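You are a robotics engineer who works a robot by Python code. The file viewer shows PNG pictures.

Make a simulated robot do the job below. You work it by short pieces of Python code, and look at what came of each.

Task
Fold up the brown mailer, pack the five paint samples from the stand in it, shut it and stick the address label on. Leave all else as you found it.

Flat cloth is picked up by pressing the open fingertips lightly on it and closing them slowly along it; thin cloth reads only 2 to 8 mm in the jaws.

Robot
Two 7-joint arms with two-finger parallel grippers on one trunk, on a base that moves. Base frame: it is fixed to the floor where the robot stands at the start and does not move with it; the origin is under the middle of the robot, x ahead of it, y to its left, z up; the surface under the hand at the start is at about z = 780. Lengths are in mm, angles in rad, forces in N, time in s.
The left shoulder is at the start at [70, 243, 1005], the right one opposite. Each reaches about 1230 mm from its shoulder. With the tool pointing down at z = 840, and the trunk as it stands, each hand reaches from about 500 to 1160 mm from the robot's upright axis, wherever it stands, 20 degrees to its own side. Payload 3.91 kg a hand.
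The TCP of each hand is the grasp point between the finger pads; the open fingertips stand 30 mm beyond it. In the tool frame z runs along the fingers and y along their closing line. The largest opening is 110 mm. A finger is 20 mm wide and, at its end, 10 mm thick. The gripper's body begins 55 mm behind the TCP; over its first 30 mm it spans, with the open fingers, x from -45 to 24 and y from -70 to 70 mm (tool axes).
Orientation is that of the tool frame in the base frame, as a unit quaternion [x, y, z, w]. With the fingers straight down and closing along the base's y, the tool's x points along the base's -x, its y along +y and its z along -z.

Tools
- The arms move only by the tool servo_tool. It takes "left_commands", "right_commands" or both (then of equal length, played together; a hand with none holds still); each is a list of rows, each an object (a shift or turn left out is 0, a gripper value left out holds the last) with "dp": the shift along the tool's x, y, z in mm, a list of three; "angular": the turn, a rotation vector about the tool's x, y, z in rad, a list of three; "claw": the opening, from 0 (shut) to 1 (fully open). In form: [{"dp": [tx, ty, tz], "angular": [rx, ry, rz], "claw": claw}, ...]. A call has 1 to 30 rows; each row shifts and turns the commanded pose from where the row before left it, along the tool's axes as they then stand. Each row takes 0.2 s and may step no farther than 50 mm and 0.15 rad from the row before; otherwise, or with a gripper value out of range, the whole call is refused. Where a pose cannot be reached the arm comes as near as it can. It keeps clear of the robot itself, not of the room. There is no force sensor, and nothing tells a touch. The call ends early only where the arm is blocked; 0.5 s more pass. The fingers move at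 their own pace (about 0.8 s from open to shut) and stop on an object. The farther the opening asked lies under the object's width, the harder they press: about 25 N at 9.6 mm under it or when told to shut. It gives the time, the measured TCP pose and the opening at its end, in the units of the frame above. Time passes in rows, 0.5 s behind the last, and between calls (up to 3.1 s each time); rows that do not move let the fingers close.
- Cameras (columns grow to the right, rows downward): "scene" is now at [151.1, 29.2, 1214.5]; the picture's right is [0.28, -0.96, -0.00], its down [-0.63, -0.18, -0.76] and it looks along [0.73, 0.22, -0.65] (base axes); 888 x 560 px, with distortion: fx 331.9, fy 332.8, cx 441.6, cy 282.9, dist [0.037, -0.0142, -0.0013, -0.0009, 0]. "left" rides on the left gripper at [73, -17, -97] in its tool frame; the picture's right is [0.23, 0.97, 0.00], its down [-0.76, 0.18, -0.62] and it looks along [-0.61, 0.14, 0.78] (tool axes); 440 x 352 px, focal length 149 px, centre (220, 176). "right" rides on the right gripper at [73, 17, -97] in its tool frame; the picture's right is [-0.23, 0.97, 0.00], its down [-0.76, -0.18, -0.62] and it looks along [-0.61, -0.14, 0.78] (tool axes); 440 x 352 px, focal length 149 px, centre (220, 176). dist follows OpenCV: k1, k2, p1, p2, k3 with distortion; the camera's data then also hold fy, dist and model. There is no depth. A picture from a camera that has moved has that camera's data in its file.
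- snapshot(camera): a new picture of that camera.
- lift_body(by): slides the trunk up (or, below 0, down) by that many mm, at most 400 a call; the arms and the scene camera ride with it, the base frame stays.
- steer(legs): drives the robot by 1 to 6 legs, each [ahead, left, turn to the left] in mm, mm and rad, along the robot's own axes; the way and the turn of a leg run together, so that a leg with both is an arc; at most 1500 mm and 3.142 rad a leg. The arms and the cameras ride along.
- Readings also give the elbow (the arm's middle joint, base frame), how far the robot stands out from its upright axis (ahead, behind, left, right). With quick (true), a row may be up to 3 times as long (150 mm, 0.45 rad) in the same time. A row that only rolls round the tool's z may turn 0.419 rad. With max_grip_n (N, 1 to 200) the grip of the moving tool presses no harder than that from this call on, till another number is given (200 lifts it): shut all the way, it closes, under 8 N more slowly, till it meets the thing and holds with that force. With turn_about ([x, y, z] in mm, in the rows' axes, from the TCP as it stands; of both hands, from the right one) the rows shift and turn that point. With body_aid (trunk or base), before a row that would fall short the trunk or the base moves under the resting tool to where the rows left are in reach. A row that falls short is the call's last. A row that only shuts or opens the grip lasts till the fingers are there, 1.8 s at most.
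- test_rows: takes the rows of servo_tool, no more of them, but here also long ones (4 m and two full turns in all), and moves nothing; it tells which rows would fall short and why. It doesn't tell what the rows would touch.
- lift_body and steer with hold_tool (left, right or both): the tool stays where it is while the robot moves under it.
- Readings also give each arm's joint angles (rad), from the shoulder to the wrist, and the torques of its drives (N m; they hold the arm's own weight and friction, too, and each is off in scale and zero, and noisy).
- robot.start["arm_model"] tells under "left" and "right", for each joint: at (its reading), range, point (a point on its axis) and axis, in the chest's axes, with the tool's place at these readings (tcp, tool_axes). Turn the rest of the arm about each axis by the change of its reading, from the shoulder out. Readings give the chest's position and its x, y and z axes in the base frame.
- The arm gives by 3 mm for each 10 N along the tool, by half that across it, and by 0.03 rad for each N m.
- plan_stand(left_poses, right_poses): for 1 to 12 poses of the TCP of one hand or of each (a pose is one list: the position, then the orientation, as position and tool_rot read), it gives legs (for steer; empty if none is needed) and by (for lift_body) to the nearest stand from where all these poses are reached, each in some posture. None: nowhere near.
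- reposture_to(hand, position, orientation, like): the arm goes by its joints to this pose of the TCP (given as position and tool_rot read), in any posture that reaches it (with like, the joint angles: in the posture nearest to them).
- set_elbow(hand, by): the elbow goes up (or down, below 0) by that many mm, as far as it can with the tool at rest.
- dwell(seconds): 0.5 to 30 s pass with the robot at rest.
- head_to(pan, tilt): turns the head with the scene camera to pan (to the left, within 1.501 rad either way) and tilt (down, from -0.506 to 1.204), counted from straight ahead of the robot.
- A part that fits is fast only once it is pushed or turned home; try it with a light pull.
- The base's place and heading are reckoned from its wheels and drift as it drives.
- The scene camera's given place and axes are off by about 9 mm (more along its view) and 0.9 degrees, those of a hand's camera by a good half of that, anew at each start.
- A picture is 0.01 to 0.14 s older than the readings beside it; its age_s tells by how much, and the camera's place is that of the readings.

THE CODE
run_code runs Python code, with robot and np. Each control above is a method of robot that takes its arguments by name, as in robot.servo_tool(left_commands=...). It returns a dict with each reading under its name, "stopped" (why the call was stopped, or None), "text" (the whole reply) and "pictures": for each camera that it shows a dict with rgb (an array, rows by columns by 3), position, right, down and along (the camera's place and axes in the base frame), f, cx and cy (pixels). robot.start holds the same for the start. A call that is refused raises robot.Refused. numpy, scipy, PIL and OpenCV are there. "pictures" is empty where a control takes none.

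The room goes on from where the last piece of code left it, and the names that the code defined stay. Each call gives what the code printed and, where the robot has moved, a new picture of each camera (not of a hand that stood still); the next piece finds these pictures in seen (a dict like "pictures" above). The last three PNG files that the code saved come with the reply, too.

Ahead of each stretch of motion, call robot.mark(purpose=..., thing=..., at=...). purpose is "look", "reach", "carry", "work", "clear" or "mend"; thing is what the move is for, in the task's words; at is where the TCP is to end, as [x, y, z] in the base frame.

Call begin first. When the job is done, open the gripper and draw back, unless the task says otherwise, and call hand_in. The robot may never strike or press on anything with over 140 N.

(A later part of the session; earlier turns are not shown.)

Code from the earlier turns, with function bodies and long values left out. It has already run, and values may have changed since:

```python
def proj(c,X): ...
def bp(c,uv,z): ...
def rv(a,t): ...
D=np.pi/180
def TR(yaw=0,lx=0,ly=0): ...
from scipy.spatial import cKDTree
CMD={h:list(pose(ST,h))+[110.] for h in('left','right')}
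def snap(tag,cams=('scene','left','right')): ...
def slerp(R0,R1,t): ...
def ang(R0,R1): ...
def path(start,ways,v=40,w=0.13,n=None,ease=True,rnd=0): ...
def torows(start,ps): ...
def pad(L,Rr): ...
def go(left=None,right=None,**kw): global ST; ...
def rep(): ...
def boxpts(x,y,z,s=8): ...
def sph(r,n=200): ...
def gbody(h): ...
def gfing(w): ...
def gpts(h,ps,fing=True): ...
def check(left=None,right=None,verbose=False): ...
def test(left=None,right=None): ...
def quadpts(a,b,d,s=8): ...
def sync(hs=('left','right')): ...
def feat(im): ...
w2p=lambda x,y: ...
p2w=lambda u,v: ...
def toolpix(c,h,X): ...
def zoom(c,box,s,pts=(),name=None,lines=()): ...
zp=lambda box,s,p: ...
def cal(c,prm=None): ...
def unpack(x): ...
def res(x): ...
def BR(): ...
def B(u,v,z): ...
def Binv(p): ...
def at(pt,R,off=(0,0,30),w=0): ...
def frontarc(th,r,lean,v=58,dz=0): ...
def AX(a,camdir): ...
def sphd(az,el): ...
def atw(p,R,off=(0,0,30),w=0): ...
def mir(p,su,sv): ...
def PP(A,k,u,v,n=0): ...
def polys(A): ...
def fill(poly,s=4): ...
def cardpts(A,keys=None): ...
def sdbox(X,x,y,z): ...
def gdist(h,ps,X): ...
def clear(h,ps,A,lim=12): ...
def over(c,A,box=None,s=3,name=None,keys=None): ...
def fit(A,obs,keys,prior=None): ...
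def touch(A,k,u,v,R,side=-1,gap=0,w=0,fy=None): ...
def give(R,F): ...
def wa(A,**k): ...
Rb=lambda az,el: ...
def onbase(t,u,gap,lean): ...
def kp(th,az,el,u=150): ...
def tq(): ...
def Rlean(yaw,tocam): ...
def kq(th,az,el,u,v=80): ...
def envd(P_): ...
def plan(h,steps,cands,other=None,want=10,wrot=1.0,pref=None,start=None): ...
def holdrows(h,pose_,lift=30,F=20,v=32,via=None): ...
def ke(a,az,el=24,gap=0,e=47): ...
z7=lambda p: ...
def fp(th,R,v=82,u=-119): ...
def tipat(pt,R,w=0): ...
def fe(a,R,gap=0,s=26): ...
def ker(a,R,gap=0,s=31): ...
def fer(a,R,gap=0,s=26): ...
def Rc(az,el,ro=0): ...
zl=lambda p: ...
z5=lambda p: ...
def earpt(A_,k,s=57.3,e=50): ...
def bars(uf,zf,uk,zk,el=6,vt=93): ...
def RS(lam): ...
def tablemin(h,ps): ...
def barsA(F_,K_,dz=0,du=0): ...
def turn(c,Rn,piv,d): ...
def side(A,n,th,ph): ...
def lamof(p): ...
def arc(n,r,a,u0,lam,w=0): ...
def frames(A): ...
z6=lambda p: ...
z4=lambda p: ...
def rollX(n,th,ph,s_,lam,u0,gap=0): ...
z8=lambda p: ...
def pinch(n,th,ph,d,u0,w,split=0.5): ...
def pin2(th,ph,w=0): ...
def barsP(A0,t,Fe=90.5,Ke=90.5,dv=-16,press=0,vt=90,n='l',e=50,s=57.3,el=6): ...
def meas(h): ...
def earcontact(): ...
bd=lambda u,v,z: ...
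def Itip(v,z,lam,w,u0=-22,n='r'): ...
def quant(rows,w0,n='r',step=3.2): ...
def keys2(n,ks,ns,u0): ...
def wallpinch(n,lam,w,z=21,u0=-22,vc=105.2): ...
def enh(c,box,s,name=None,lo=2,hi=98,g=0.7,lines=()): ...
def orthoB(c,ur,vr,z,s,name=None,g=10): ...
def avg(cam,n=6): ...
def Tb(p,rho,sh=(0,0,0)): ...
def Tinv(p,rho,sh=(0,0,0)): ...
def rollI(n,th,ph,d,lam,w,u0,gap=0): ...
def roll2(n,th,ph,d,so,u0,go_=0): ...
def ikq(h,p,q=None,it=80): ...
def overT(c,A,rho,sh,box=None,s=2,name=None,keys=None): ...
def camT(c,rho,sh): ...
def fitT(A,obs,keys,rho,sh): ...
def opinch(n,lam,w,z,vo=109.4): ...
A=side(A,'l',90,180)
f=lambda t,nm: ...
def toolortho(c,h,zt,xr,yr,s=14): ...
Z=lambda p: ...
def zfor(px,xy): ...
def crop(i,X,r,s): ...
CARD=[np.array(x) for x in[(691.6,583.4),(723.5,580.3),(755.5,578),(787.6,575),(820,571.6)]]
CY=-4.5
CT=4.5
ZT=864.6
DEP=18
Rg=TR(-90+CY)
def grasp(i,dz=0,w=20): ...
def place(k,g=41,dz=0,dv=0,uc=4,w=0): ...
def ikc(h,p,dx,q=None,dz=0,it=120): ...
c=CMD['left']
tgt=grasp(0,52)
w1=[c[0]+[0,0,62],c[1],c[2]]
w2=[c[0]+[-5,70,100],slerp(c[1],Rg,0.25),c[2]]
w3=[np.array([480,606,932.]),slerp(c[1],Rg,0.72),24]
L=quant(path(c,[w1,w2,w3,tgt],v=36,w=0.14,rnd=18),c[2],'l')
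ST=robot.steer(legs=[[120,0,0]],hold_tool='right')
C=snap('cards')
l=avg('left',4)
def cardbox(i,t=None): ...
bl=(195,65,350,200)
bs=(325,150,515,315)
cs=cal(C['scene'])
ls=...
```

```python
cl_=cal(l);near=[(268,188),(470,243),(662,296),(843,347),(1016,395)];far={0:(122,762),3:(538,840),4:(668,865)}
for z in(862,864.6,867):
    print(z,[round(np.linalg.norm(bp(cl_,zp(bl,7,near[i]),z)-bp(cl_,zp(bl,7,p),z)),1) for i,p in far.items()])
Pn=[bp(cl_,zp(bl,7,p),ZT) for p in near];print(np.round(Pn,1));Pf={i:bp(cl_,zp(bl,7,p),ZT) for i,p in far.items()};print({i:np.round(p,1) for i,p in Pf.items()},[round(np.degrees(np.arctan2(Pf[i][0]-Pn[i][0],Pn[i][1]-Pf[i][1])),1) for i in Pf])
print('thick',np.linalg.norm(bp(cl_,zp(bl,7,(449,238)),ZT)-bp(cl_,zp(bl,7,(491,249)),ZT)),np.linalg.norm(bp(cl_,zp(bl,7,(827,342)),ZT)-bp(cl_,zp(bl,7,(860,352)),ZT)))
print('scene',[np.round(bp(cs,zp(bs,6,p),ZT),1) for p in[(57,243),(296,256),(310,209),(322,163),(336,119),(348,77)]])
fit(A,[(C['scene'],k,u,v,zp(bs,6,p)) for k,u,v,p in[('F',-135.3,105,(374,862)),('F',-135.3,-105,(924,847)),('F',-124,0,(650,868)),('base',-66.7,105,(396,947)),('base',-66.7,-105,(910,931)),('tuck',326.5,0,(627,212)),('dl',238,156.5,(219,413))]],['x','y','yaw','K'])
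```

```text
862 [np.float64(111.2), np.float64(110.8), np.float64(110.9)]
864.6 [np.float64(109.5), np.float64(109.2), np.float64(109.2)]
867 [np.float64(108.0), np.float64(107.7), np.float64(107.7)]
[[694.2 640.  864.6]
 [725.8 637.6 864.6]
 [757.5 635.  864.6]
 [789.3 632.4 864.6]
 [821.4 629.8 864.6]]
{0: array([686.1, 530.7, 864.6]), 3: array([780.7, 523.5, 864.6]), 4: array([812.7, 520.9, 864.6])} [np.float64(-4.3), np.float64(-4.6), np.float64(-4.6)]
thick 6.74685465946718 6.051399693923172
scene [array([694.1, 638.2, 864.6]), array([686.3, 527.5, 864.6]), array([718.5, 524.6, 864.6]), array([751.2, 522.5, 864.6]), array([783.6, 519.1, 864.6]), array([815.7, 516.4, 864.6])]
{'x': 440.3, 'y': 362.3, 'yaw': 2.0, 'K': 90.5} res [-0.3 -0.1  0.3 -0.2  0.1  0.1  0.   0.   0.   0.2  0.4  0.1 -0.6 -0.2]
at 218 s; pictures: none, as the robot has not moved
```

```python
CARD=[np.array(x) for x in[(690.1,584.7),(721.7,582.2),(753.4,579.7),(785.2,577.2),(817.2,574.7)]];CT=6.0;ZT=863.8;A['F']=88
CP=boxpts((-55,55),(-3,3),(30-DEP,30-DEP+75),4)
def cardclear(p,lim=25):
    X=CP@p[1].T+p[0];o={}
    for k,Q in cardpts(A).items():
        d=cKDTree(Q).query(X)[0].min()
        if d<lim:o[k]=round(float(d),1)
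    return o
def laypose(k,g,tv,tz,w=20,uc=3.5):
    "lower fingertip's inner face at (tv, tz) from the card's foot"
    R=BR()@TR(0,0,90-g);return [B(uc,-36+3*k+tv,2.4+k*CT+tz)-R@[0,w/2,30],R,w]
def carry(k):
    g=grasp(k,0,0);pl=place(k,uc=3.5);ax=-pl[1][:,2]
    top=[pl[0]+ax*150+bd(-8,8,-14),pl[1],0];mid=[pl[0]+ax*60+bd(-3,0,-3),pl[1],0]
    ws=[grasp(k,26,0),[np.array([g[0][0]-60,g[0][1]+16,918]),slerp(Rg,pl[1],0.04),0],[np.array([545,650,935.]),slerp(Rg,pl[1],0.36),0],[np.array([450,625,938.]),slerp(Rg,pl[1],0.8),0],top,mid]
    R_=[grasp(k,7,0)]+path(grasp(k,7,0),ws,v=40,w=0.14,rnd=22,ease=False)
    return R_+[[pl[0]+ax*30+bd(-1.5,0,0),pl[1],0],[pl[0]+ax*10+[0,0,1],pl[1],0],pl]
def lay(k):
    return [laypose(k,41,45.5,37.5,20),laypose(k,47,54,33,20),laypose(k,54,63,26,20),laypose(k,61,71,19,20),laypose(k,67,79,14,20),laypose(k,70,84,15,20)]
def back(k,start):
    g=grasp(k,42);Rp=start[1]
    ws=[[start[0]+bd(-3,12,62),Rp,20],[B(-10,170,140),slerp(Rp,Rg,0.2),20],[np.array([500,612,925.]),slerp(Rp,Rg,0.66),20],[np.array([g[0][0]-50,g[0][1]+6,921]),Rg,20],g]
    return path(start,ws,v=42,w=0.14,rnd=22)
for k in(0,4):
    R_=carry(k);print('card',k,len(R_))
    for p in R_: print(np.round(p[0]),clear('left',p,A,20),cardclear(p,20))
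    for p in lay(k): print('lay',np.round(Binv(p[0])),clear('left',p,A,20))
    check(R_+lay(k),None)
R_=back(1,lay(0)[-1]);print(len(R_))
for p in R_: print(np.round(p[0]),clear('left',p,A,20))
```

```text
card 0 22
[690. 585. 883.] {} {}
[672. 590. 906.] {} {}
[638. 599. 916.] {} {}
[614. 610. 921.] {} {}
[595. 621. 925.] {} {}
[576. 632. 929.] {} {}
[556. 643. 933.] {} {}
[539. 648. 935.] {} {}
[523. 644. 936.] {} {}
[507. 640. 936.] {} {}
[491. 636. 937.] {} {}
[476. 632. 937.] {} {}
[460. 628. 938.] {} {}
[448. 611. 937.] {} {}
[441. 574. 933.] {} {'dl': 9.8}
[435. 537. 929.] {} {'lid': 15.8, 'dl': 10.8}
[432. 502. 919.] {} {'F': 14.6, 'K': 18.0, 'lid': 14.3, 'dl': 14.0}
[435. 469. 899.] {} {'F': 12.2, 'K': 12.8, 'lid': 12.4, 'dl': 12.4}
[438. 437. 879.] {'B:lid': 19.6, 'B:tuck': 19.5, 'B:dl': 19.6} {'F': 13.6, 'K': 10.7, 'lid': 10.4}
[440. 415. 862.] {'B:lid': 18.1, 'B:tuck': 18.0, 'B:dl': 18.1} {'F': 14.5, 'K': 9.2, 'lid': 9.1}
[442. 400. 850.] {'B:K': 18.2, 'B:lid': 16.6, 'B:tuck': 17.5, 'B:Fel': 9.2, 'B:Kel': 6.1, 'B:dl': 13.3, 'B:ol': 2.4, 'B:sl': 2.4, 'B:il': 8.5} {'base': 9.8, 'F': 15.6, 'K': 7.7, 'lid': 9.0}
[443. 392. 843.] {'B:K': 17.6, 'B:lid': 16.7, 'B:Fel': -0.3, 'B:Kel': -4.3, 'B:dl': 9.2, 'B:ol': -8.2, 'B:sl': -8.2, 'B:il': -2.2} {'base': 2.6, 'F': 15.3, 'K': 7.7, 'lid': 14.5}
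lay [ 4. 26. 67.] {'B:K': 17.6, 'B:lid': 16.6, 'B:tuck': 18.6, 'B:Fel': -0.3, 'B:Kel': -4.3, 'B:dl': 9.4, 'B:ol': -8.2, 'f:sl': 18.5, 'B:sl': -8.2, 'f:il': 18.5, 'B:il': -2.2}
lay [ 3. 31. 64.] {'B:K': 17.7, 'B:lid': 16.6, 'B:tuck': 18.3, 'B:Fel': 6.4, 'B:Kel': 2.9, 'B:dl': 12.1, 'B:ol': -0.6, 'f:sl': 18.0, 'B:sl': -0.6, 'f:il': 18.0, 'B:il': 4.8}
lay [ 4. 37. 59.] {'B:K': 18.7, 'B:lid': 16.7, 'B:tuck': 19.5, 'B:Fel': 11.7, 'B:Kel': 8.3, 'B:dl': 14.4, 'B:ol': 5.0, 'f:sl': 16.1, 'B:sl': 5.0, 'f:il': 16.1, 'B:il': 9.7}
lay [ 3. 41. 52.] {'f:base': 15.5, 'B:K': 20.0, 'B:lid': 16.7, 'B:tuck': 17.5, 'B:Fel': 14.8, 'B:Kel': 11.5, 'B:dl': 15.2, 'B:ol': 8.5, 'f:sl': 14.6, 'B:sl': 8.5, 'f:il': 14.6, 'B:il': 12.4}
lay [ 3. 46. 48.] {'f:base': 11.4, 'B:lid': 14.0, 'B:tuck': 11.1, 'B:Fel': 17.6, 'B:Kel': 14.5, 'B:dl': 15.3, 'B:ol': 11.8, 'f:sl': 12.9, 'B:sl': 11.8, 'f:il': 12.9, 'B:il': 14.9}
lay [ 4. 49. 49.] {'f:base': 13.0, 'B:lid': 14.1, 'B:tuck': 8.9, 'B:Kel': 19.2, 'B:dl': 16.8, 'f:ol': 19.9, 'B:ol': 16.7, 'f:sl': 13.6, 'B:sl': 16.7, 'f:il': 13.6, 'B:il': 19.4}
28 rows {'left ikerr': (-0.0, 27), 'left margin': (0.41, 1), 'left zmin': (792.69, 26), 'left body zmin': (825.89, 21), 'left sheet': (348.73, 22), 'left stand': (0.59, 0), 'left disp': (479.27, 27), 'left wall': (155.45, 0), 'hands': (36.67, 27)}
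{'left': array([ 0.81,  0.73, -1.25,  1.97,  1.13, -1.26,  1.15]), 'right': array([ 1.23,  0.67, -1.78,  1.98, -1.99,  1.31, -1.78])}
card 4 23
[817. 575. 883.] {} {}
[799. 580. 906.] {} {}
[763. 589. 916.] {} {}
[726. 599. 920.] {} {}
[689. 610. 923.] {} {}
[652. 620. 926.] {} {}
[616. 630. 929.] {} {}
[579. 641. 932.] {} {}
[546. 648. 935.] {} {}
[528. 645. 936.] {} {}
[512. 641. 936.] {} {}
[496. 637. 937.] {} {}
[480. 633. 937.] {} {}
[465. 629. 938.] {} {}
[451. 618. 939.] {} {}
[442. 586. 943.] {} {'dl': 10.6}
[435. 549. 948.] {} {'dl': 10.7}
[432. 514. 943.] {} {'lid': 14.1, 'dl': 13.8}
[434. 482. 924.] {} {'F': 19.0, 'K': 19.6, 'lid': 12.3, 'dl': 12.2}
[438. 449. 903.] {'B:lid': 19.6, 'B:tuck': 19.4, 'B:dl': 19.6} {'F': 14.4, 'K': 10.7, 'lid': 10.2, 'dl': 19.6}
[440. 427. 886.] {'B:lid': 18.1, 'B:tuck': 17.9, 'B:dl': 18.1} {'F': 15.4, 'K': 9.2, 'lid': 9.0}
[442. 412. 874.] {'B:lid': 16.6, 'B:tuck': 16.4, 'B:dl': 16.6} {'F': 16.4, 'K': 7.7, 'lid': 7.5}
[442. 404. 867.] {'B:lid': 16.6, 'B:tuck': 16.5, 'B:dl': 16.6, 'B:ol': 16.6, 'B:sl': 16.6} {'F': 16.2, 'K': 7.7, 'lid': 7.6}
lay [ 3. 38. 91.] {'B:lid': 16.6, 'B:tuck': 16.5, 'B:dl': 16.6, 'B:ol': 16.6, 'B:sl': 16.6}
lay [ 4. 43. 88.] {'B:lid': 16.6, 'B:tuck': 16.4, 'B:dl': 16.6}
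lay [ 3. 49. 83.] {'B:lid': 16.6, 'B:tuck': 16.5, 'B:dl': 16.7}
lay [ 3. 53. 76.] {'B:lid': 16.6, 'B:tuck': 16.5, 'B:dl': 16.7, 'f:sl': 19.8, 'f:il': 19.8}
lay [ 4. 58. 72.] {'B:lid': 16.6, 'B:tuck': 16.6, 'B:dl': 16.7, 'f:sl': 15.1, 'f:il': 15.1}
lay [ 4. 61. 73.] {'B:lid': 16.6, 'B:tuck': 14.3, 'B:dl': 16.7, 'f:sl': 12.9, 'f:il': 12.9}
29 rows {'left ikerr': (-0.0, 28), 'left margin': (0.4, 3), 'left zmin': (816.69, 27), 'left body zmin': (849.89, 22), 'left sheet': (362.76, 23), 'left stand': (1.5, 0), 'left disp': (491.12, 28), 'left wall': (28.81, 0), 'hands': (37.31, 23)}
{'left': array([ 0.84,  0.76, -1.24,  2.  ,  1.16, -1.27,  1.16]), 'right': array([ 1.23,  0.67, -1.77,  1.98, -1.99,  1.31, -1.78])}
18
[441. 414. 843.] {'B:lid': 17.3, 'B:tuck': 10.4, 'B:dl': 17.5, 'f:sl': 18.2, 'f:il': 18.2}
[440. 420. 872.] {'B:lid': 18.6, 'B:tuck': 17.8, 'B:dl': 18.7}
[436. 442. 896.] {'B:dl': 17.6, 'f:sl': 17.0, 'f:il': 17.0}
[431. 480. 906.] {'B:dl': 18.7}
[427. 517. 916.] {}
[432. 540. 921.] {}
[445. 553. 921.] {}
[457. 567. 922.] {}
[470. 580. 923.] {}
[483. 593. 924.] {}
[496. 606. 925.] {}
[524. 609. 924.] {}
[563. 603. 924.] {}
[601. 598. 923.] {}
[640. 593. 922.] {}
[679. 587. 920.] {}
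[708. 584. 919.] {}
[722. 582. 918.] {}
at 218 s; pictures: none, as the robot has not moved
```

```python
GAM=[57,53,48,45,45]
def carry(k):
    g=grasp(k,0,0);pl=place(k,GAM[k],uc=3.5);ax=-pl[1][:,2];R41=place(k,45)[1]
    top=[B(-6,150+2*k,150+4*k),slerp(R41,pl[1],0.4),0];mid=[pl[0]+ax*62+bd(-3.5,4,0),pl[1],0]
    ws=[[np.array([g[0][0]-50,g[0][1]+14,920]),slerp(Rg,R41,0.04),0],[np.array([545,650,935.]),slerp(Rg,R41,0.38),0],[np.array([446,625,938.]),slerp(Rg,R41,0.84),0],top,mid]
    R_=[grasp(k,8,0),grasp(k,24,0)]+path(grasp(k,24,0),ws,v=42,w=0.14,rnd=22,ease=False)
    return R_+[[pl[0]+ax*32+bd(-1.5,0,0),pl[1],0],[pl[0]+ax*11+[0,0,1],pl[1],0],pl]
def lay(k):
    g0=GAM[k];a0=np.array([57*np.cos(g0*D)+10*np.sin(g0*D),57*np.sin(g0*D)-10*np.cos(g0*D)+2]);r0=np.linalg.norm(a0);t0=np.arctan2(a0[1],a0[0]);o=[]
    for t in(0,0,.22,.5,.78,1):
        r=r0+(81-r0)*t**1.3;th=t0+(np.arctan2(14,80)-t0)*t;o.append(laypose(k,g0+(68-g0)*t,r*np.cos(th),r*np.sin(th)))
    return o
for k in range(5):
    R_=carry(k)+lay(k);mn={}
    for i,p in enumerate(R_):
        d=clear('left',p,A,30)
        if i<len(R_)-6: d.update({'c:'+a:b for a,b in cardclear(p,30).items()})
        for a,b in d.items():
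            if b<mn.get(a,(99,))[0]: mn[a]=(b,i)
    print(k,len(R_),{a:b for a,b in mn.items() if b[0]<13});check(R_,None)
test([grasp(0,20),grasp(0,0)]+carry(0),None)
```

```text
0 28 {'c:F': (11.5, 16), 'c:K': (7.7, 20), 'c:lid': (7.6, 20), 'B:tuck': (9.2, 21), 'c:base': (2.4, 21), 'B:ol': (12.8, 27), 'B:sl': (12.8, 27), 'f:base': (11.6, 27)}
28 rows {'left ikerr': (-0.0, 27), 'left margin': (0.41, 0), 'left zmin': (792.82, 27), 'left body zmin': (852.9, 27), 'left sheet': (337.33, 23), 'left stand': (1.34, 0), 'left disp': (465.17, 22), 'left wall': (155.14, 1), 'hands': (20.34, 23)}
{'left': array([ 0.81,  0.74, -1.25,  1.97,  1.14, -1.22,  1.14]), 'right': array([ 1.23,  0.67, -1.78,  1.98, -1.99,  1.31, -1.78])}
1 28 {'c:dl': (12.1, 15), 'c:K': (7.7, 20), 'c:lid': (7.6, 20), 'c:F': (11.6, 17), 'B:tuck': (11.2, 27), 'c:base': (8.3, 21)}
28 rows {'left ikerr': (-0.0, 27), 'left margin': (0.41, 0), 'left zmin': (798.82, 27), 'left body zmin': (858.9, 27), 'left sheet': (344.74, 22), 'left stand': (1.35, 0), 'left disp': (477.68, 22), 'left wall': (123.6, 1), 'hands': (30.73, 22)}
{'left': array([ 0.81,  0.74, -1.24,  1.97,  1.15, -1.23,  1.14]), 'right': array([ 1.23,  0.67, -1.78,  1.98, -1.99,  1.31, -1.78])}
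2 28 {'c:dl': (11.3, 15), 'c:K': (7.7, 20), 'c:lid': (7.6, 20), 'B:tuck': (12.4, 27), 'B:ol': (11.2, 22), 'B:sl': (11.2, 22)}
28 rows {'left ikerr': (-0.0, 27), 'left margin': (0.41, 2), 'left zmin': (804.82, 27), 'left body zmin': (855.29, 23), 'left sheet': (352.98, 23), 'left stand': (1.47, 0), 'left disp': (484.69, 27), 'left wall': (92.05, 1), 'hands': (35.54, 23)}
{'left': array([ 0.8 ,  0.75, -1.22,  1.98,  1.15, -1.24,  1.14]), 'right': array([ 1.23,  0.67, -1.78,  1.98, -1.99,  1.31, -1.78])}
3 28 {'c:dl': (11.0, 15), 'c:lid': (7.6, 20), 'c:K': (7.7, 20)}
28 rows {'left ikerr': (-0.0, 27), 'left margin': (0.41, 3), 'left zmin': (810.82, 27), 'left body zmin': (853.51, 22), 'left sheet': (359.22, 22), 'left stand': (1.27, 0), 'left disp': (487.69, 27), 'left wall': (60.33, 1), 'hands': (38.0, 23)}
{'left': array([ 0.8 ,  0.75, -1.21,  1.99,  1.16, -1.25,  1.14]), 'right': array([ 1.23,  0.67, -1.78,  1.98, -1.99,  1.31, -1.78])}
4 29 {'c:dl': (11.0, 16), 'c:lid': (7.5, 21), 'c:K': (7.7, 21)}
29 rows {'left ikerr': (-0.0, 28), 'left margin': (0.4, 3), 'left zmin': (816.82, 28), 'left body zmin': (859.51, 23), 'left sheet': (362.74, 23), 'left stand': (1.92, 0), 'left disp': (490.77, 28), 'left wall': (28.49, 1), 'hands': (38.55, 23)}
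{'left': array([ 0.81,  0.76, -1.22,  2.  ,  1.17, -1.25,  1.14]), 'right': array([ 1.23,  0.67, -1.77,  1.98, -1.99,  1.31, -1.78])}
every row is in reach
at 218 s; pictures: scene
```

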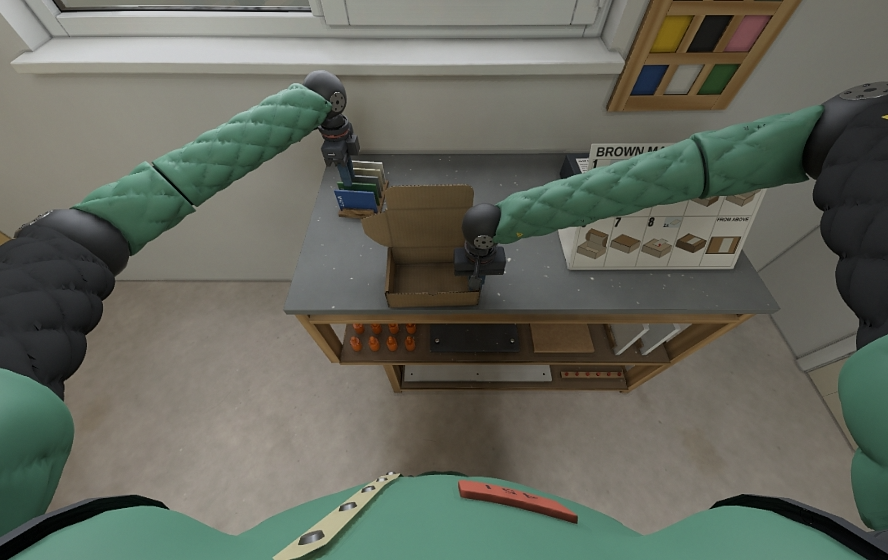

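```python
w=CMD['left'][2]
L=path(CMD['left'],[grasp(0,30,w),grasp(0,0,w)],v=25,n=4)+[grasp(0,0,0)]*2
robot.mark(purpose='reach',thing='blue paint sample',at=[float(x) for x in L[-1][0]])
go(L,None);assert 4<ST['left_width']<8
g0=meas('left')
R_=carry(0)
robot.mark(purpose='carry',thing='blue paint sample',at=[float(x) for x in R_[-1][0]])
go(R_[:17],None)
C=snap('c0');m=meas('left')
def cardline(p): return np.array([p[0]+p[1]@[a*55,b*3,z] for a,b,z in[(-1,-1,12),(1,-1,12),(1,-1,87),(-1,-1,87),(-1,-1,12)]])
cs=cal(C['scene']);bs=(325,170,515,315)
zoom(C['scene'],bs,6,name='s.png',lines=[proj(cs,cardline(m))]+[proj(cs,np.vstack([P_,P_[:1]])) for k,P_ in polys(A).items() if k in('F','K')])
cl_=cal(C['left']);zoom(C['left'],(60,30,360,240),3.5,name='l.png',lines=[proj(cl_,cardline(m))]+[proj(cl_,np.vstack([P_,P_[:1]])) for k,P_ in polys(A).items() if k in('F','K')])
```

```text
left p [691.7 585.1 875.6] err [ 1.6  0.4 -0.2] rot err [-0.3 -0.2 -0.3] w 5.1 q [ 1.01  0.64 -1.13  1.44  1.11 -1.58 -0.96]
right p [422.2 258.3 822.8] err [-1.77  1.46  3.6 ] rot err [-0.1 -0.1  0. ] w 8.9 q [ 1.47  0.6  -2.06  2.   -1.91  1.12 -1.68]
left p [432.8 493.4 928. ] err [1.86 0.55 1.7 ] rot err [-0.2 -0.  -0. ] w 5.1 q [ 0.58  0.9  -0.84  2.1   1.42 -1.17  0.91]
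right p [422.7 259.  822.2] err [-1.27  2.16  3.  ] rot err [-0.1 -0.1 -0.1] w 8.9 q [ 1.47  0.6  -2.06  2.   -1.9   1.12 -1.68]
at 224 s; pictures: scene, left, s.png, l.png
```

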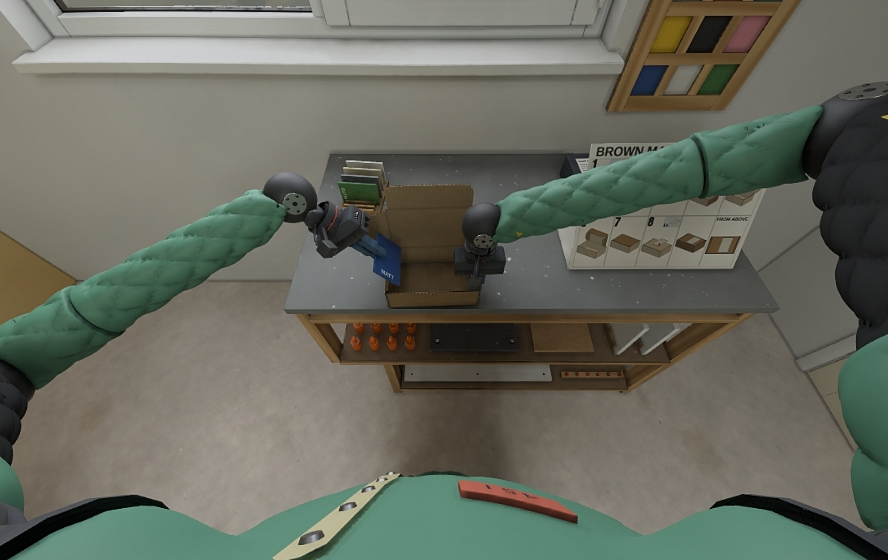

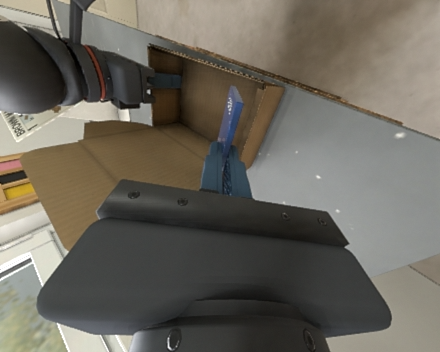

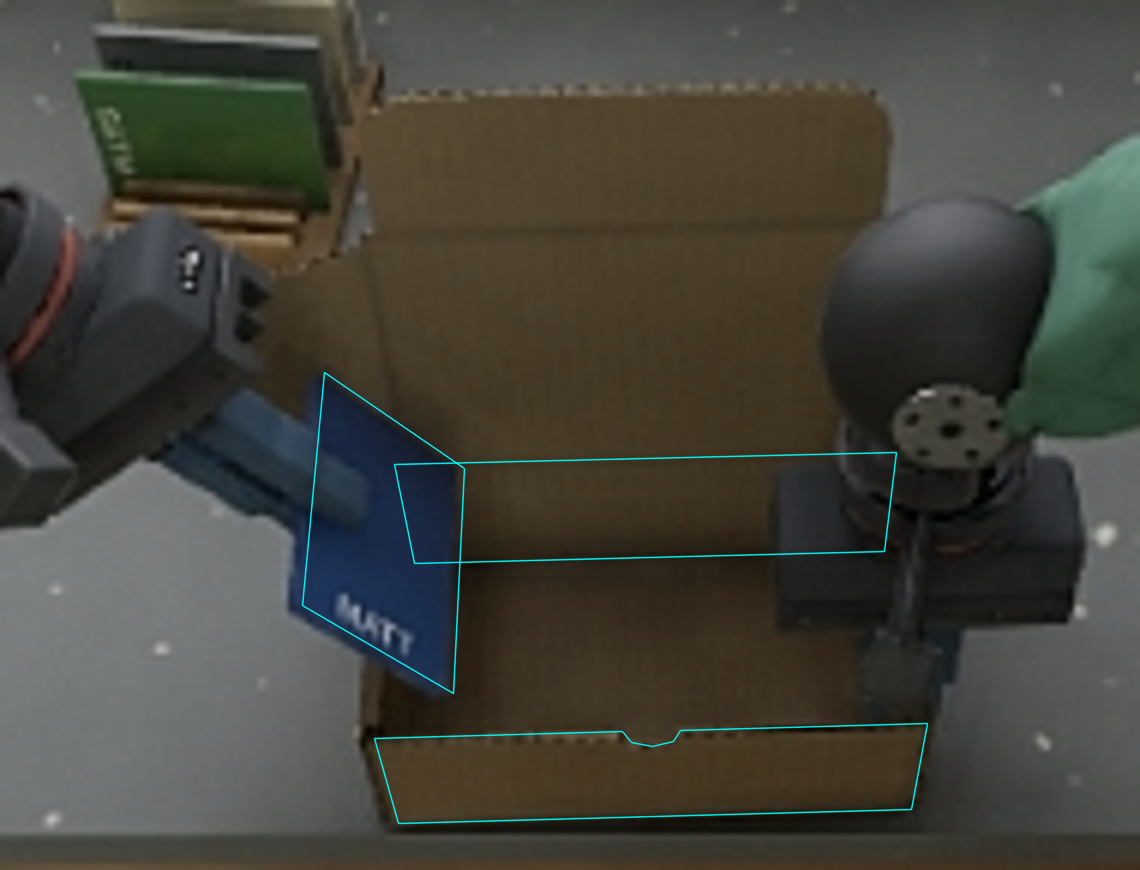

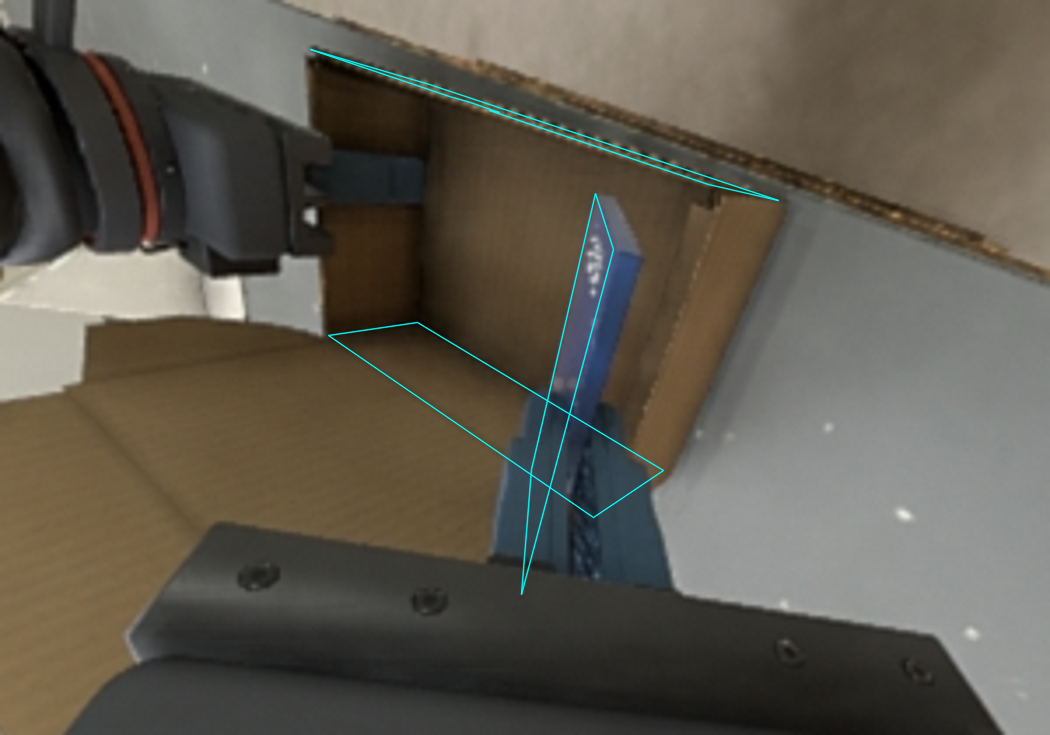

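```python
CMD['left'][0]=CMD['left'][0]+[1.4,0.4,0.5]
L=R_[17:]+lay(0)
robot.mark(purpose='carry',thing='blue paint sample',at=[float(x) for x in R_[-1][0]])
go(L,None)
C=snap('laid0');zoom(C['left'],(60,30,360,240),3.5,name='l.png');zoom(C['right'],(200,60,440,240),4,name='r.png')
```

```text
left p [439.3 408.  827.7] err [-2.9  -0.14 -0.42] rot err [-0.1 -0.3 -0.1] w 19.7 q [ 0.66  0.69 -1.06  1.98  1.07 -1.34  1.09]
right p [422.2 258.2 821.8] err [-1.77  1.36  2.6 ] rot err [-0.1 -0.1 -0.1] w 8.9 q [ 1.47  0.6  -2.06  2.   -1.91  1.12 -1.68]
at 227 s; pictures: scene, left, l.png, r.png
```

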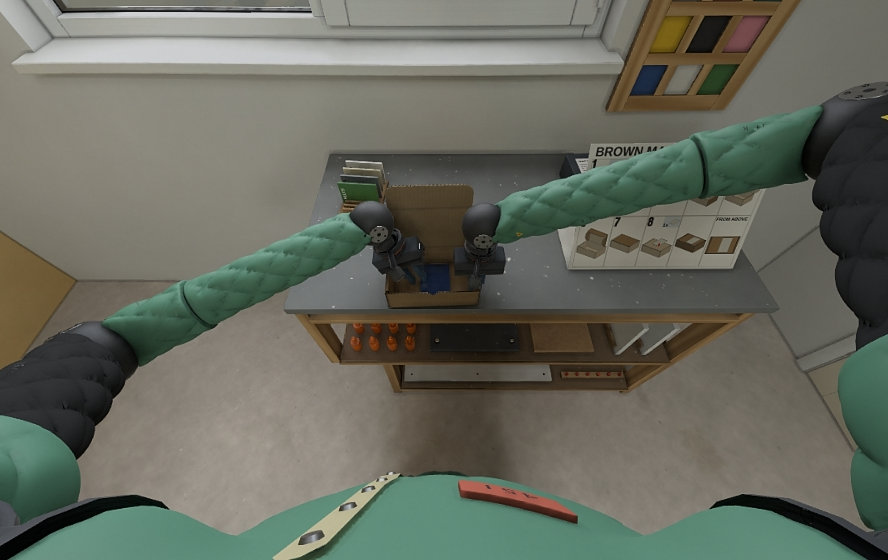

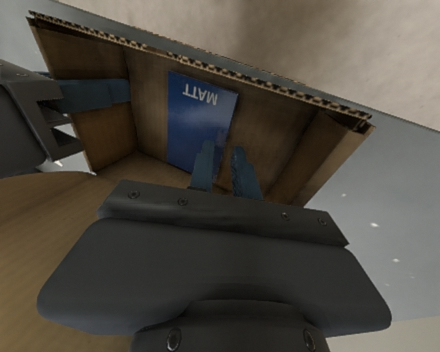

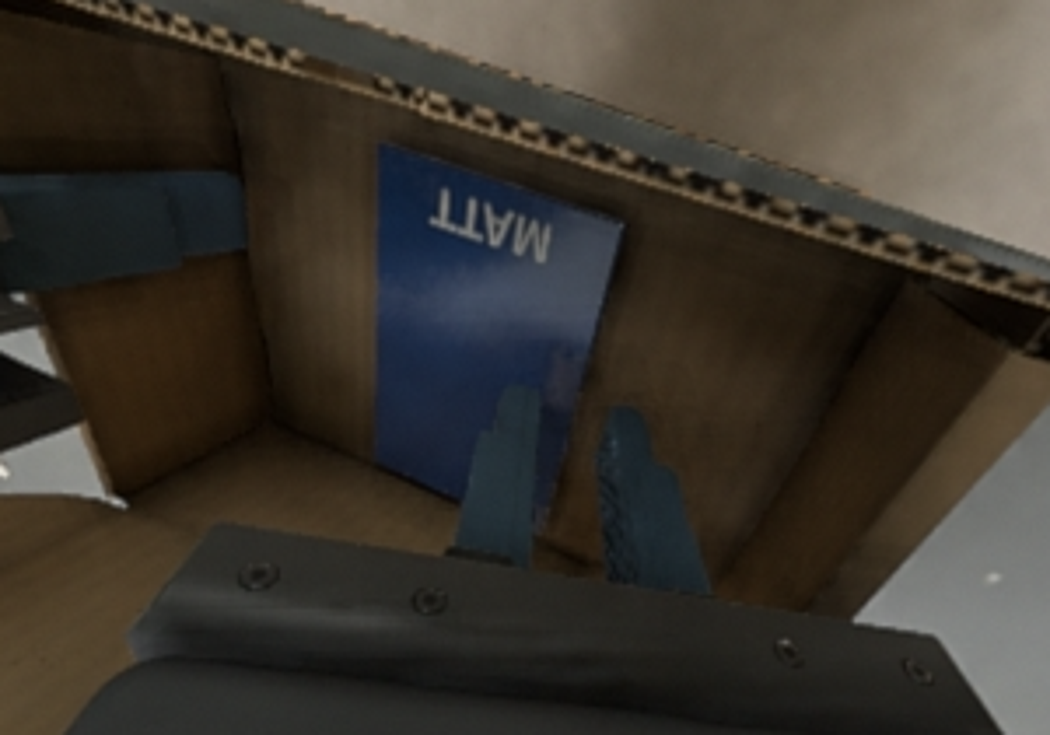

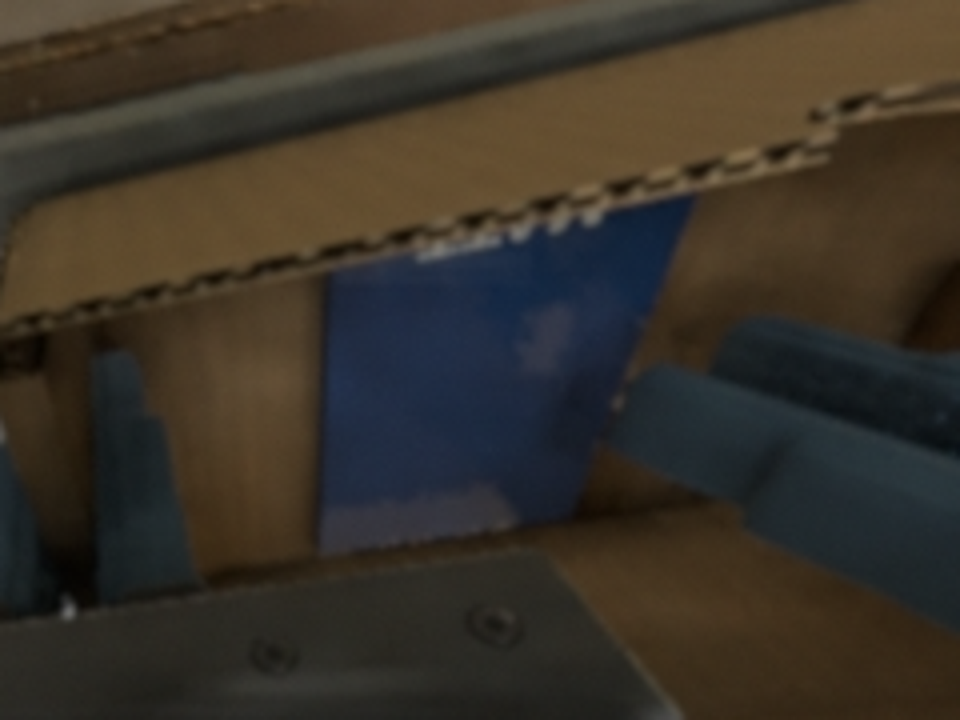

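```python
cl_=cal(C['left']);print([np.round(Binv(bp(cl_,zp((60,30,360,240),3.5,p),780.2+8.2)),1) for p in[(380,143),(624,220),(374,463)]], np.round(Binv(bp(cl_,zp((60,30,360,240),3.5,(270,422)),782.6)),1))
```

```text
[array([-53. , -40.1,   8.2]), array([-53.9,  32.2,   8.2]), array([ 56. , -42.3,   8.2])] [  64.7 -101.4    2.4]
at 227 s; pictures: none, as the robot has not moved
```

```python
NAMES=['blue','green','grey','cream','white']
def round_(k):
    g=grasp(k,0);B_=back(k,CMD['left'])[:-2]
    B_+=[grasp(k,42),grasp(k,26),grasp(k,9),grasp(k,0),grasp(k,0,0),grasp(k,0,0)];B_[-6][0]=B_[-6][0]+[-4,0,0]
    robot.mark(purpose='reach',thing=NAMES[k]+' paint sample',at=[float(x) for x in g[0]])
    r=go(B_,None);assert not r['stopped'] and 4<ST['left_width']<8
    R_=carry(k);robot.mark(purpose='carry',thing=NAMES[k]+' paint sample',at=[float(x) for x in R_[-1][0]])
    go(R_+lay(k),None)
    C=snap('laid');zoom(C['left'],(60,30,360,240),3.5,name='l.png');return C
B_=back(1,CMD['left']);print([np.round(p[0]).tolist() for p in B_[-5:]])
C=round_(1)
```

```text
[[601.0, 598.0, 923.0], [640.0, 593.0, 922.0], [679.0, 587.0, 920.0], [708.0, 584.0, 919.0], [722.0, 582.0, 918.0]]
left p [720.  581.2 876.7] err [-1.7 -1.   0.9] rot err [ 0.1 -0.3 -0.1] w 5.0 q [ 1.08  0.61 -1.21  1.35  1.16 -1.54 -0.98]
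right p [422.3 258.3 821.8] err [-1.67  1.46  2.6 ] rot err [-0.1 -0.1 -0.1] w 8.9 q [ 1.47  0.61 -2.06  2.   -1.91  1.12 -1.68]
left p [440.  410.9 834.1] err [-2.09 -0.23 -0.02] rot err [ 0.1 -0.3  0. ] w 19.8 q [ 0.74  0.73 -1.15  1.99  1.11 -1.28  1.13]
right p [422.2 258.3 821.8] err [-1.77  1.46  2.6 ] rot err [-0.1 -0.1 -0.1] w 8.9 q [ 1.47  0.6  -2.06  2.   -1.91  1.12 -1.68]
at 238 s; pictures: scene, left, l.png
```

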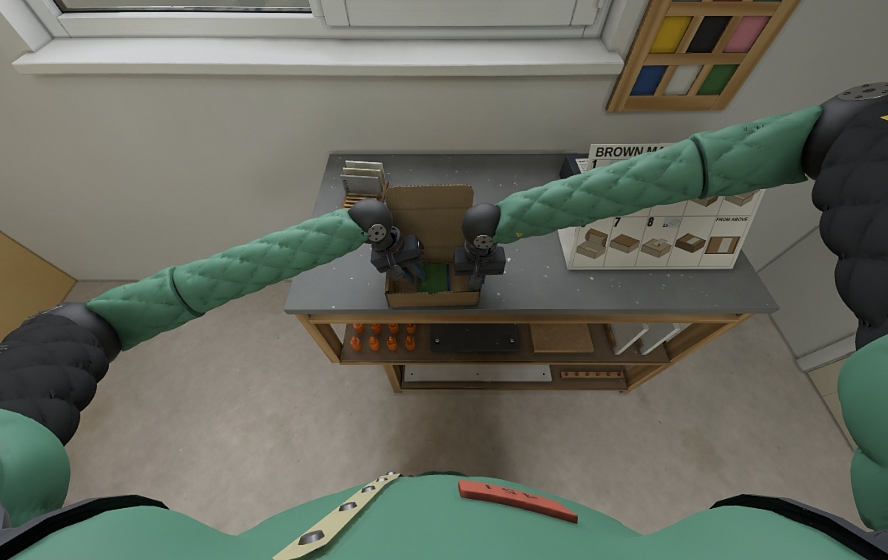

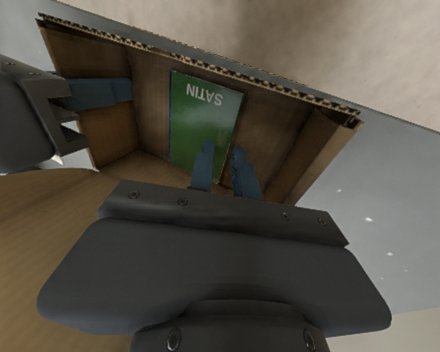

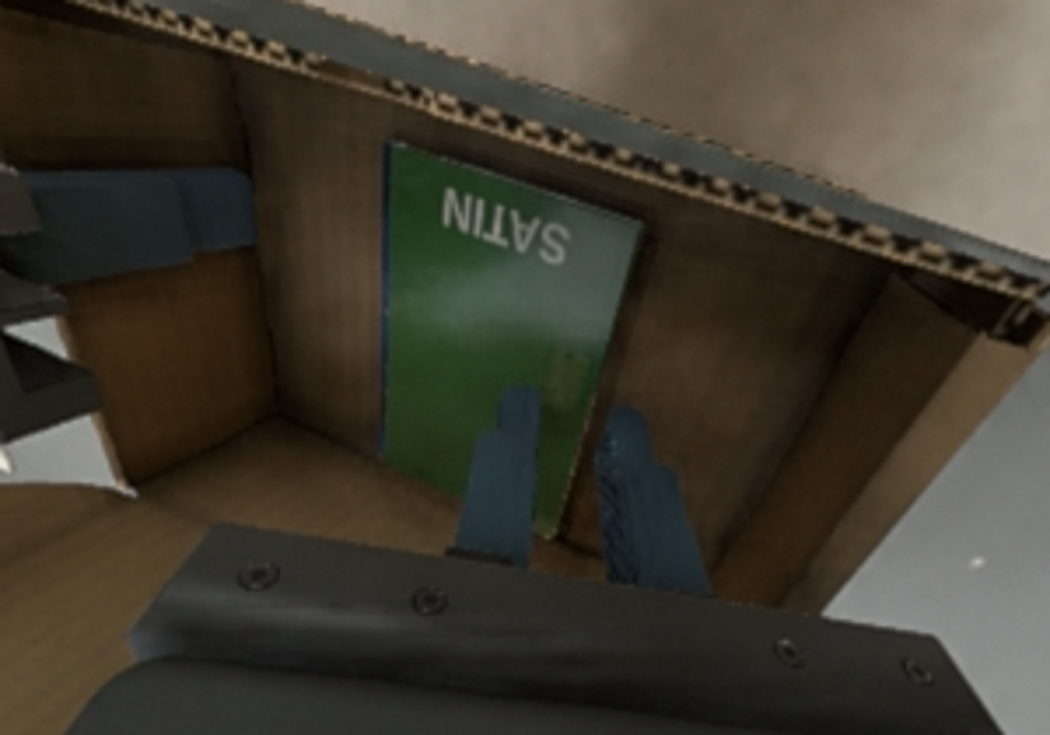

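```python
CMD['left'][0]=CMD['left'][0]+[-1.6,-0.5,0]
C=round_(2)
```

```text
left p [750.3 579.  874. ] err [-3.1 -0.7 -1.8] rot err [-0.  -0.2 -0. ] w 5.2 q [ 1.15  0.57 -1.28  1.24  1.21 -1.49 -1.02]
right p [422.2 258.2 821.8] err [-1.77  1.36  2.6 ] rot err [-0.1 -0.1 -0.1] w 8.9 q [ 1.47  0.6  -2.06  2.   -1.91  1.12 -1.68]
left p [440.2 414.  839.8] err [-1.79 -0.13 -0.32] rot err [-0.3 -0.1 -0.1] w 19.8 q [ 0.84  0.76 -1.26  2.    1.15 -1.21  1.16]
right p [422.2 258.4 821.7] err [-1.77  1.56  2.5 ] rot err [-0.1 -0.1 -0.1] w 8.9 q [ 1.47  0.6  -2.06  2.   -1.91  1.12 -1.68]
at 250 s; pictures: scene, left, l.png
```

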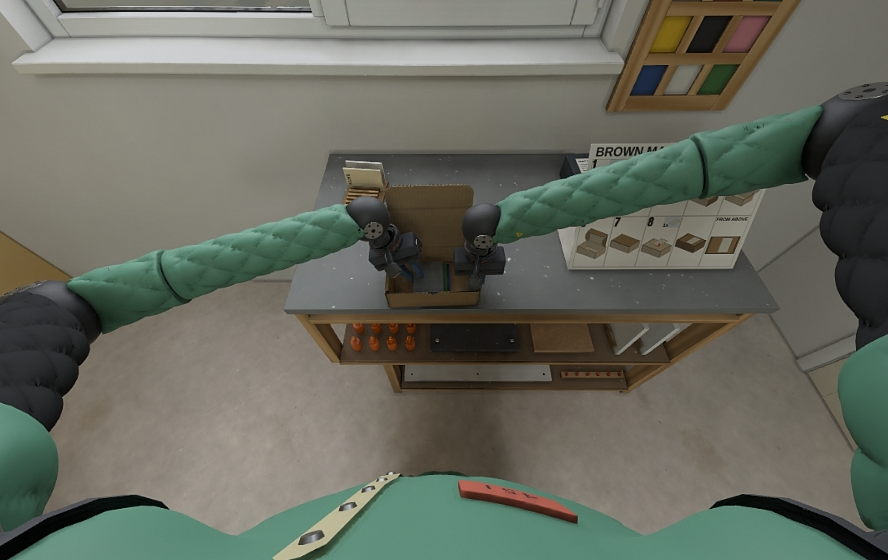

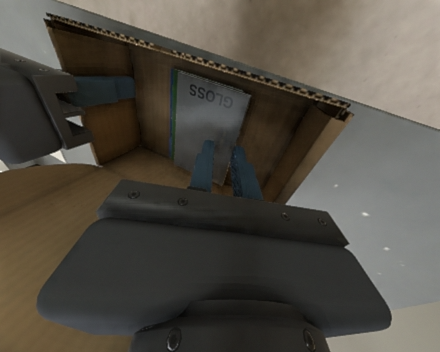

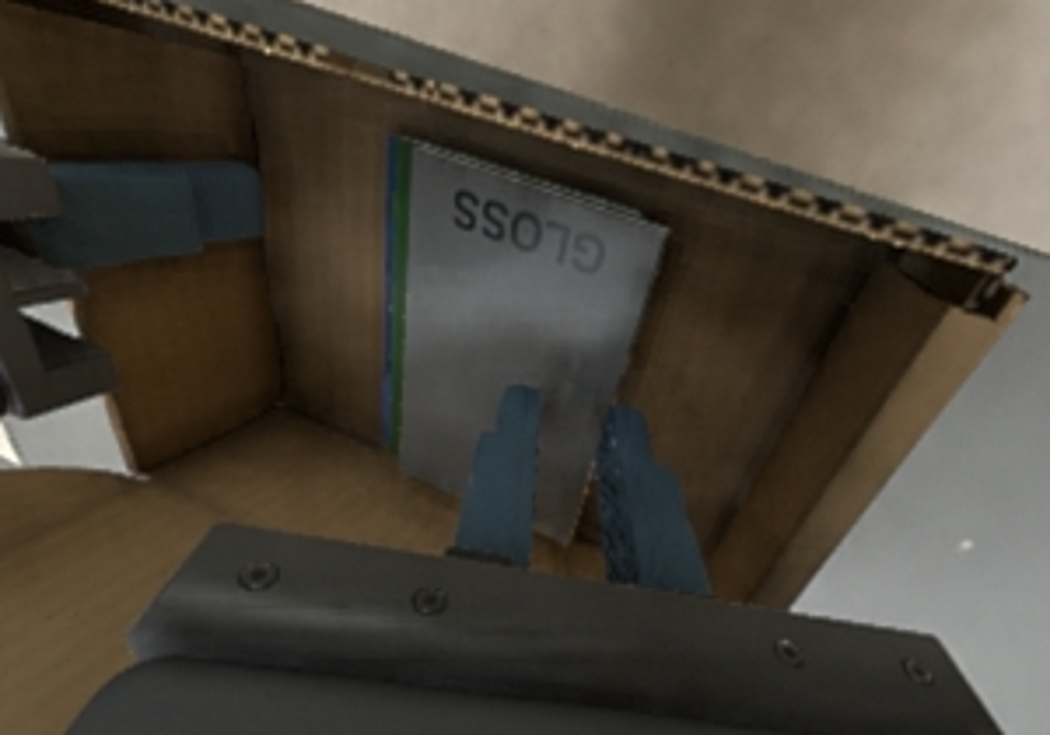

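```python
CMD['left'][0]=CMD['left'][0]+[-2.2,-0.3,-0.8]
cs=cal(C['scene']);zoom(C['scene'],(330,150,400,225),10,name='s.png',lines=[proj(cs,np.array(cardbox(i))) for i in(3,4)])
C=round_(3)
```

```text
left p [787.2 577.2 875.6] err [ 2.   0.  -0.2] rot err [-0.3  0.2 -0.1] w 5.1 q [ 1.21  0.52 -1.36  1.11  1.28 -1.45 -1.08]
right p [422.3 258.1 821.8] err [-1.67  1.26  2.6 ] rot err [-0.1 -0.1 -0.1] w 8.9 q [ 1.47  0.6  -2.06  2.   -1.91  1.12 -1.68]
left p [442.8 419.1 845.8] err [ 0.92  1.97 -0.32] rot err [-0.4 -0.1 -0.2] w 19.9 q [ 0.94  0.79 -1.37  2.    1.2  -1.15  1.18]
right p [422.2 258.5 821.7] err [-1.77  1.66  2.5 ] rot err [-0.1 -0.1 -0.1] w 8.9 q [ 1.47  0.6  -2.06  2.   -1.91  1.12 -1.68]
at 261 s; pictures: scene, left, s.png, l.png
```

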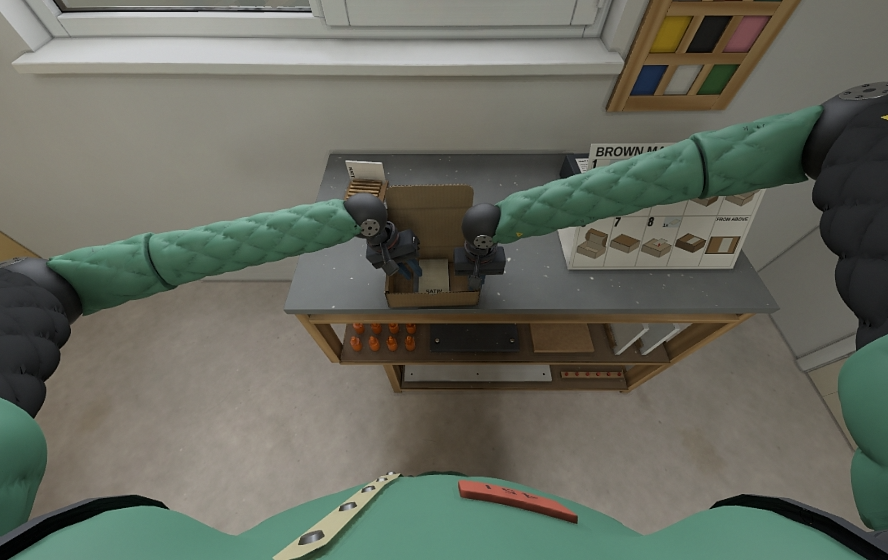

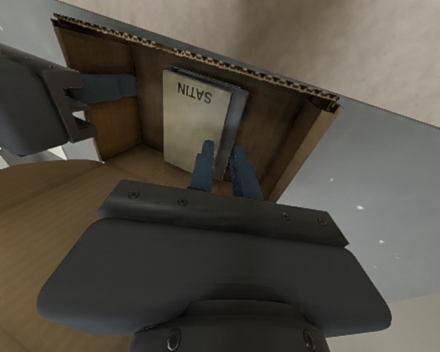

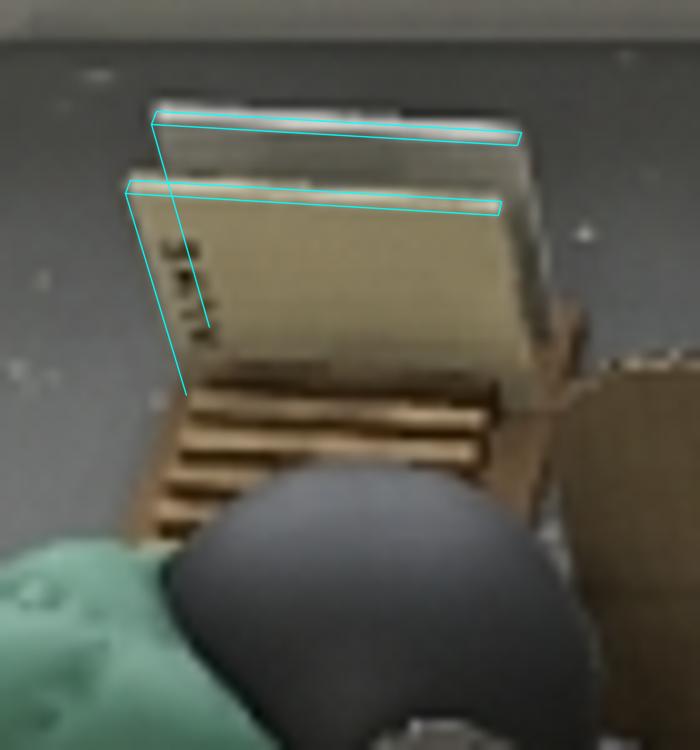

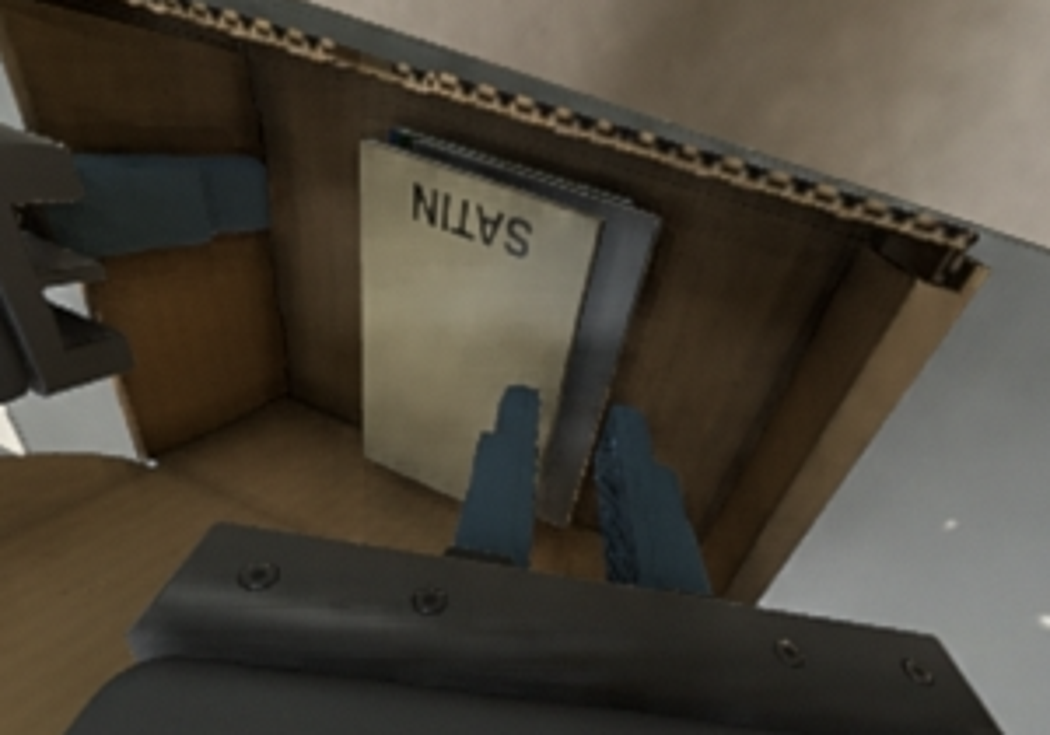

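```python
_pl,_lp=place,laypose
def place(k,*a,**kw):
    p=_pl(k,*a,**kw);p[0]=p[0]+bd(0,-7,0);return p
def laypose(k,*a,**kw):
    p=_lp(k,*a,**kw);p[0]=p[0]+bd(0,-7,0);return p
CMD['left'][0]=CMD['left'][0]+[1.0,0.6,0]
print([clear('left',p,A,13) for p in carry(4)[-2:]+lay(4)])
C=round_(4)
```

```text
[{}, {}, {}, {}, {}, {}, {}, {'B:tuck': 12.2}]
left p [816.9 573.4 877. ] err [-0.3 -1.3  1.2] rot err [-0.3  0.  -0.1] w 5.0 q [ 1.27  0.46 -1.44  0.98  1.35 -1.4  -1.13]
right p [422.2 258.  821.7] err [-1.77  1.16  2.5 ] rot err [ 0.  -0.1 -0.1] w 8.9 q [ 1.47  0.61 -2.06  2.   -1.91  1.12 -1.68]
left p [442.2 413.8 852.9] err [0.18 0.67 0.78] rot err [-0.3 -0.2  0.1] w 20.0 q [ 1.04  0.79 -1.49  2.01  1.22 -1.09  1.23]
right p [422.3 258.4 821.6] err [-1.67  1.56  2.4 ] rot err [-0.1 -0.1 -0.1] w 8.9 q [ 1.47  0.6  -2.06  2.   -1.91  1.12 -1.68]
at 273 s; pictures: scene, left, l.png
```

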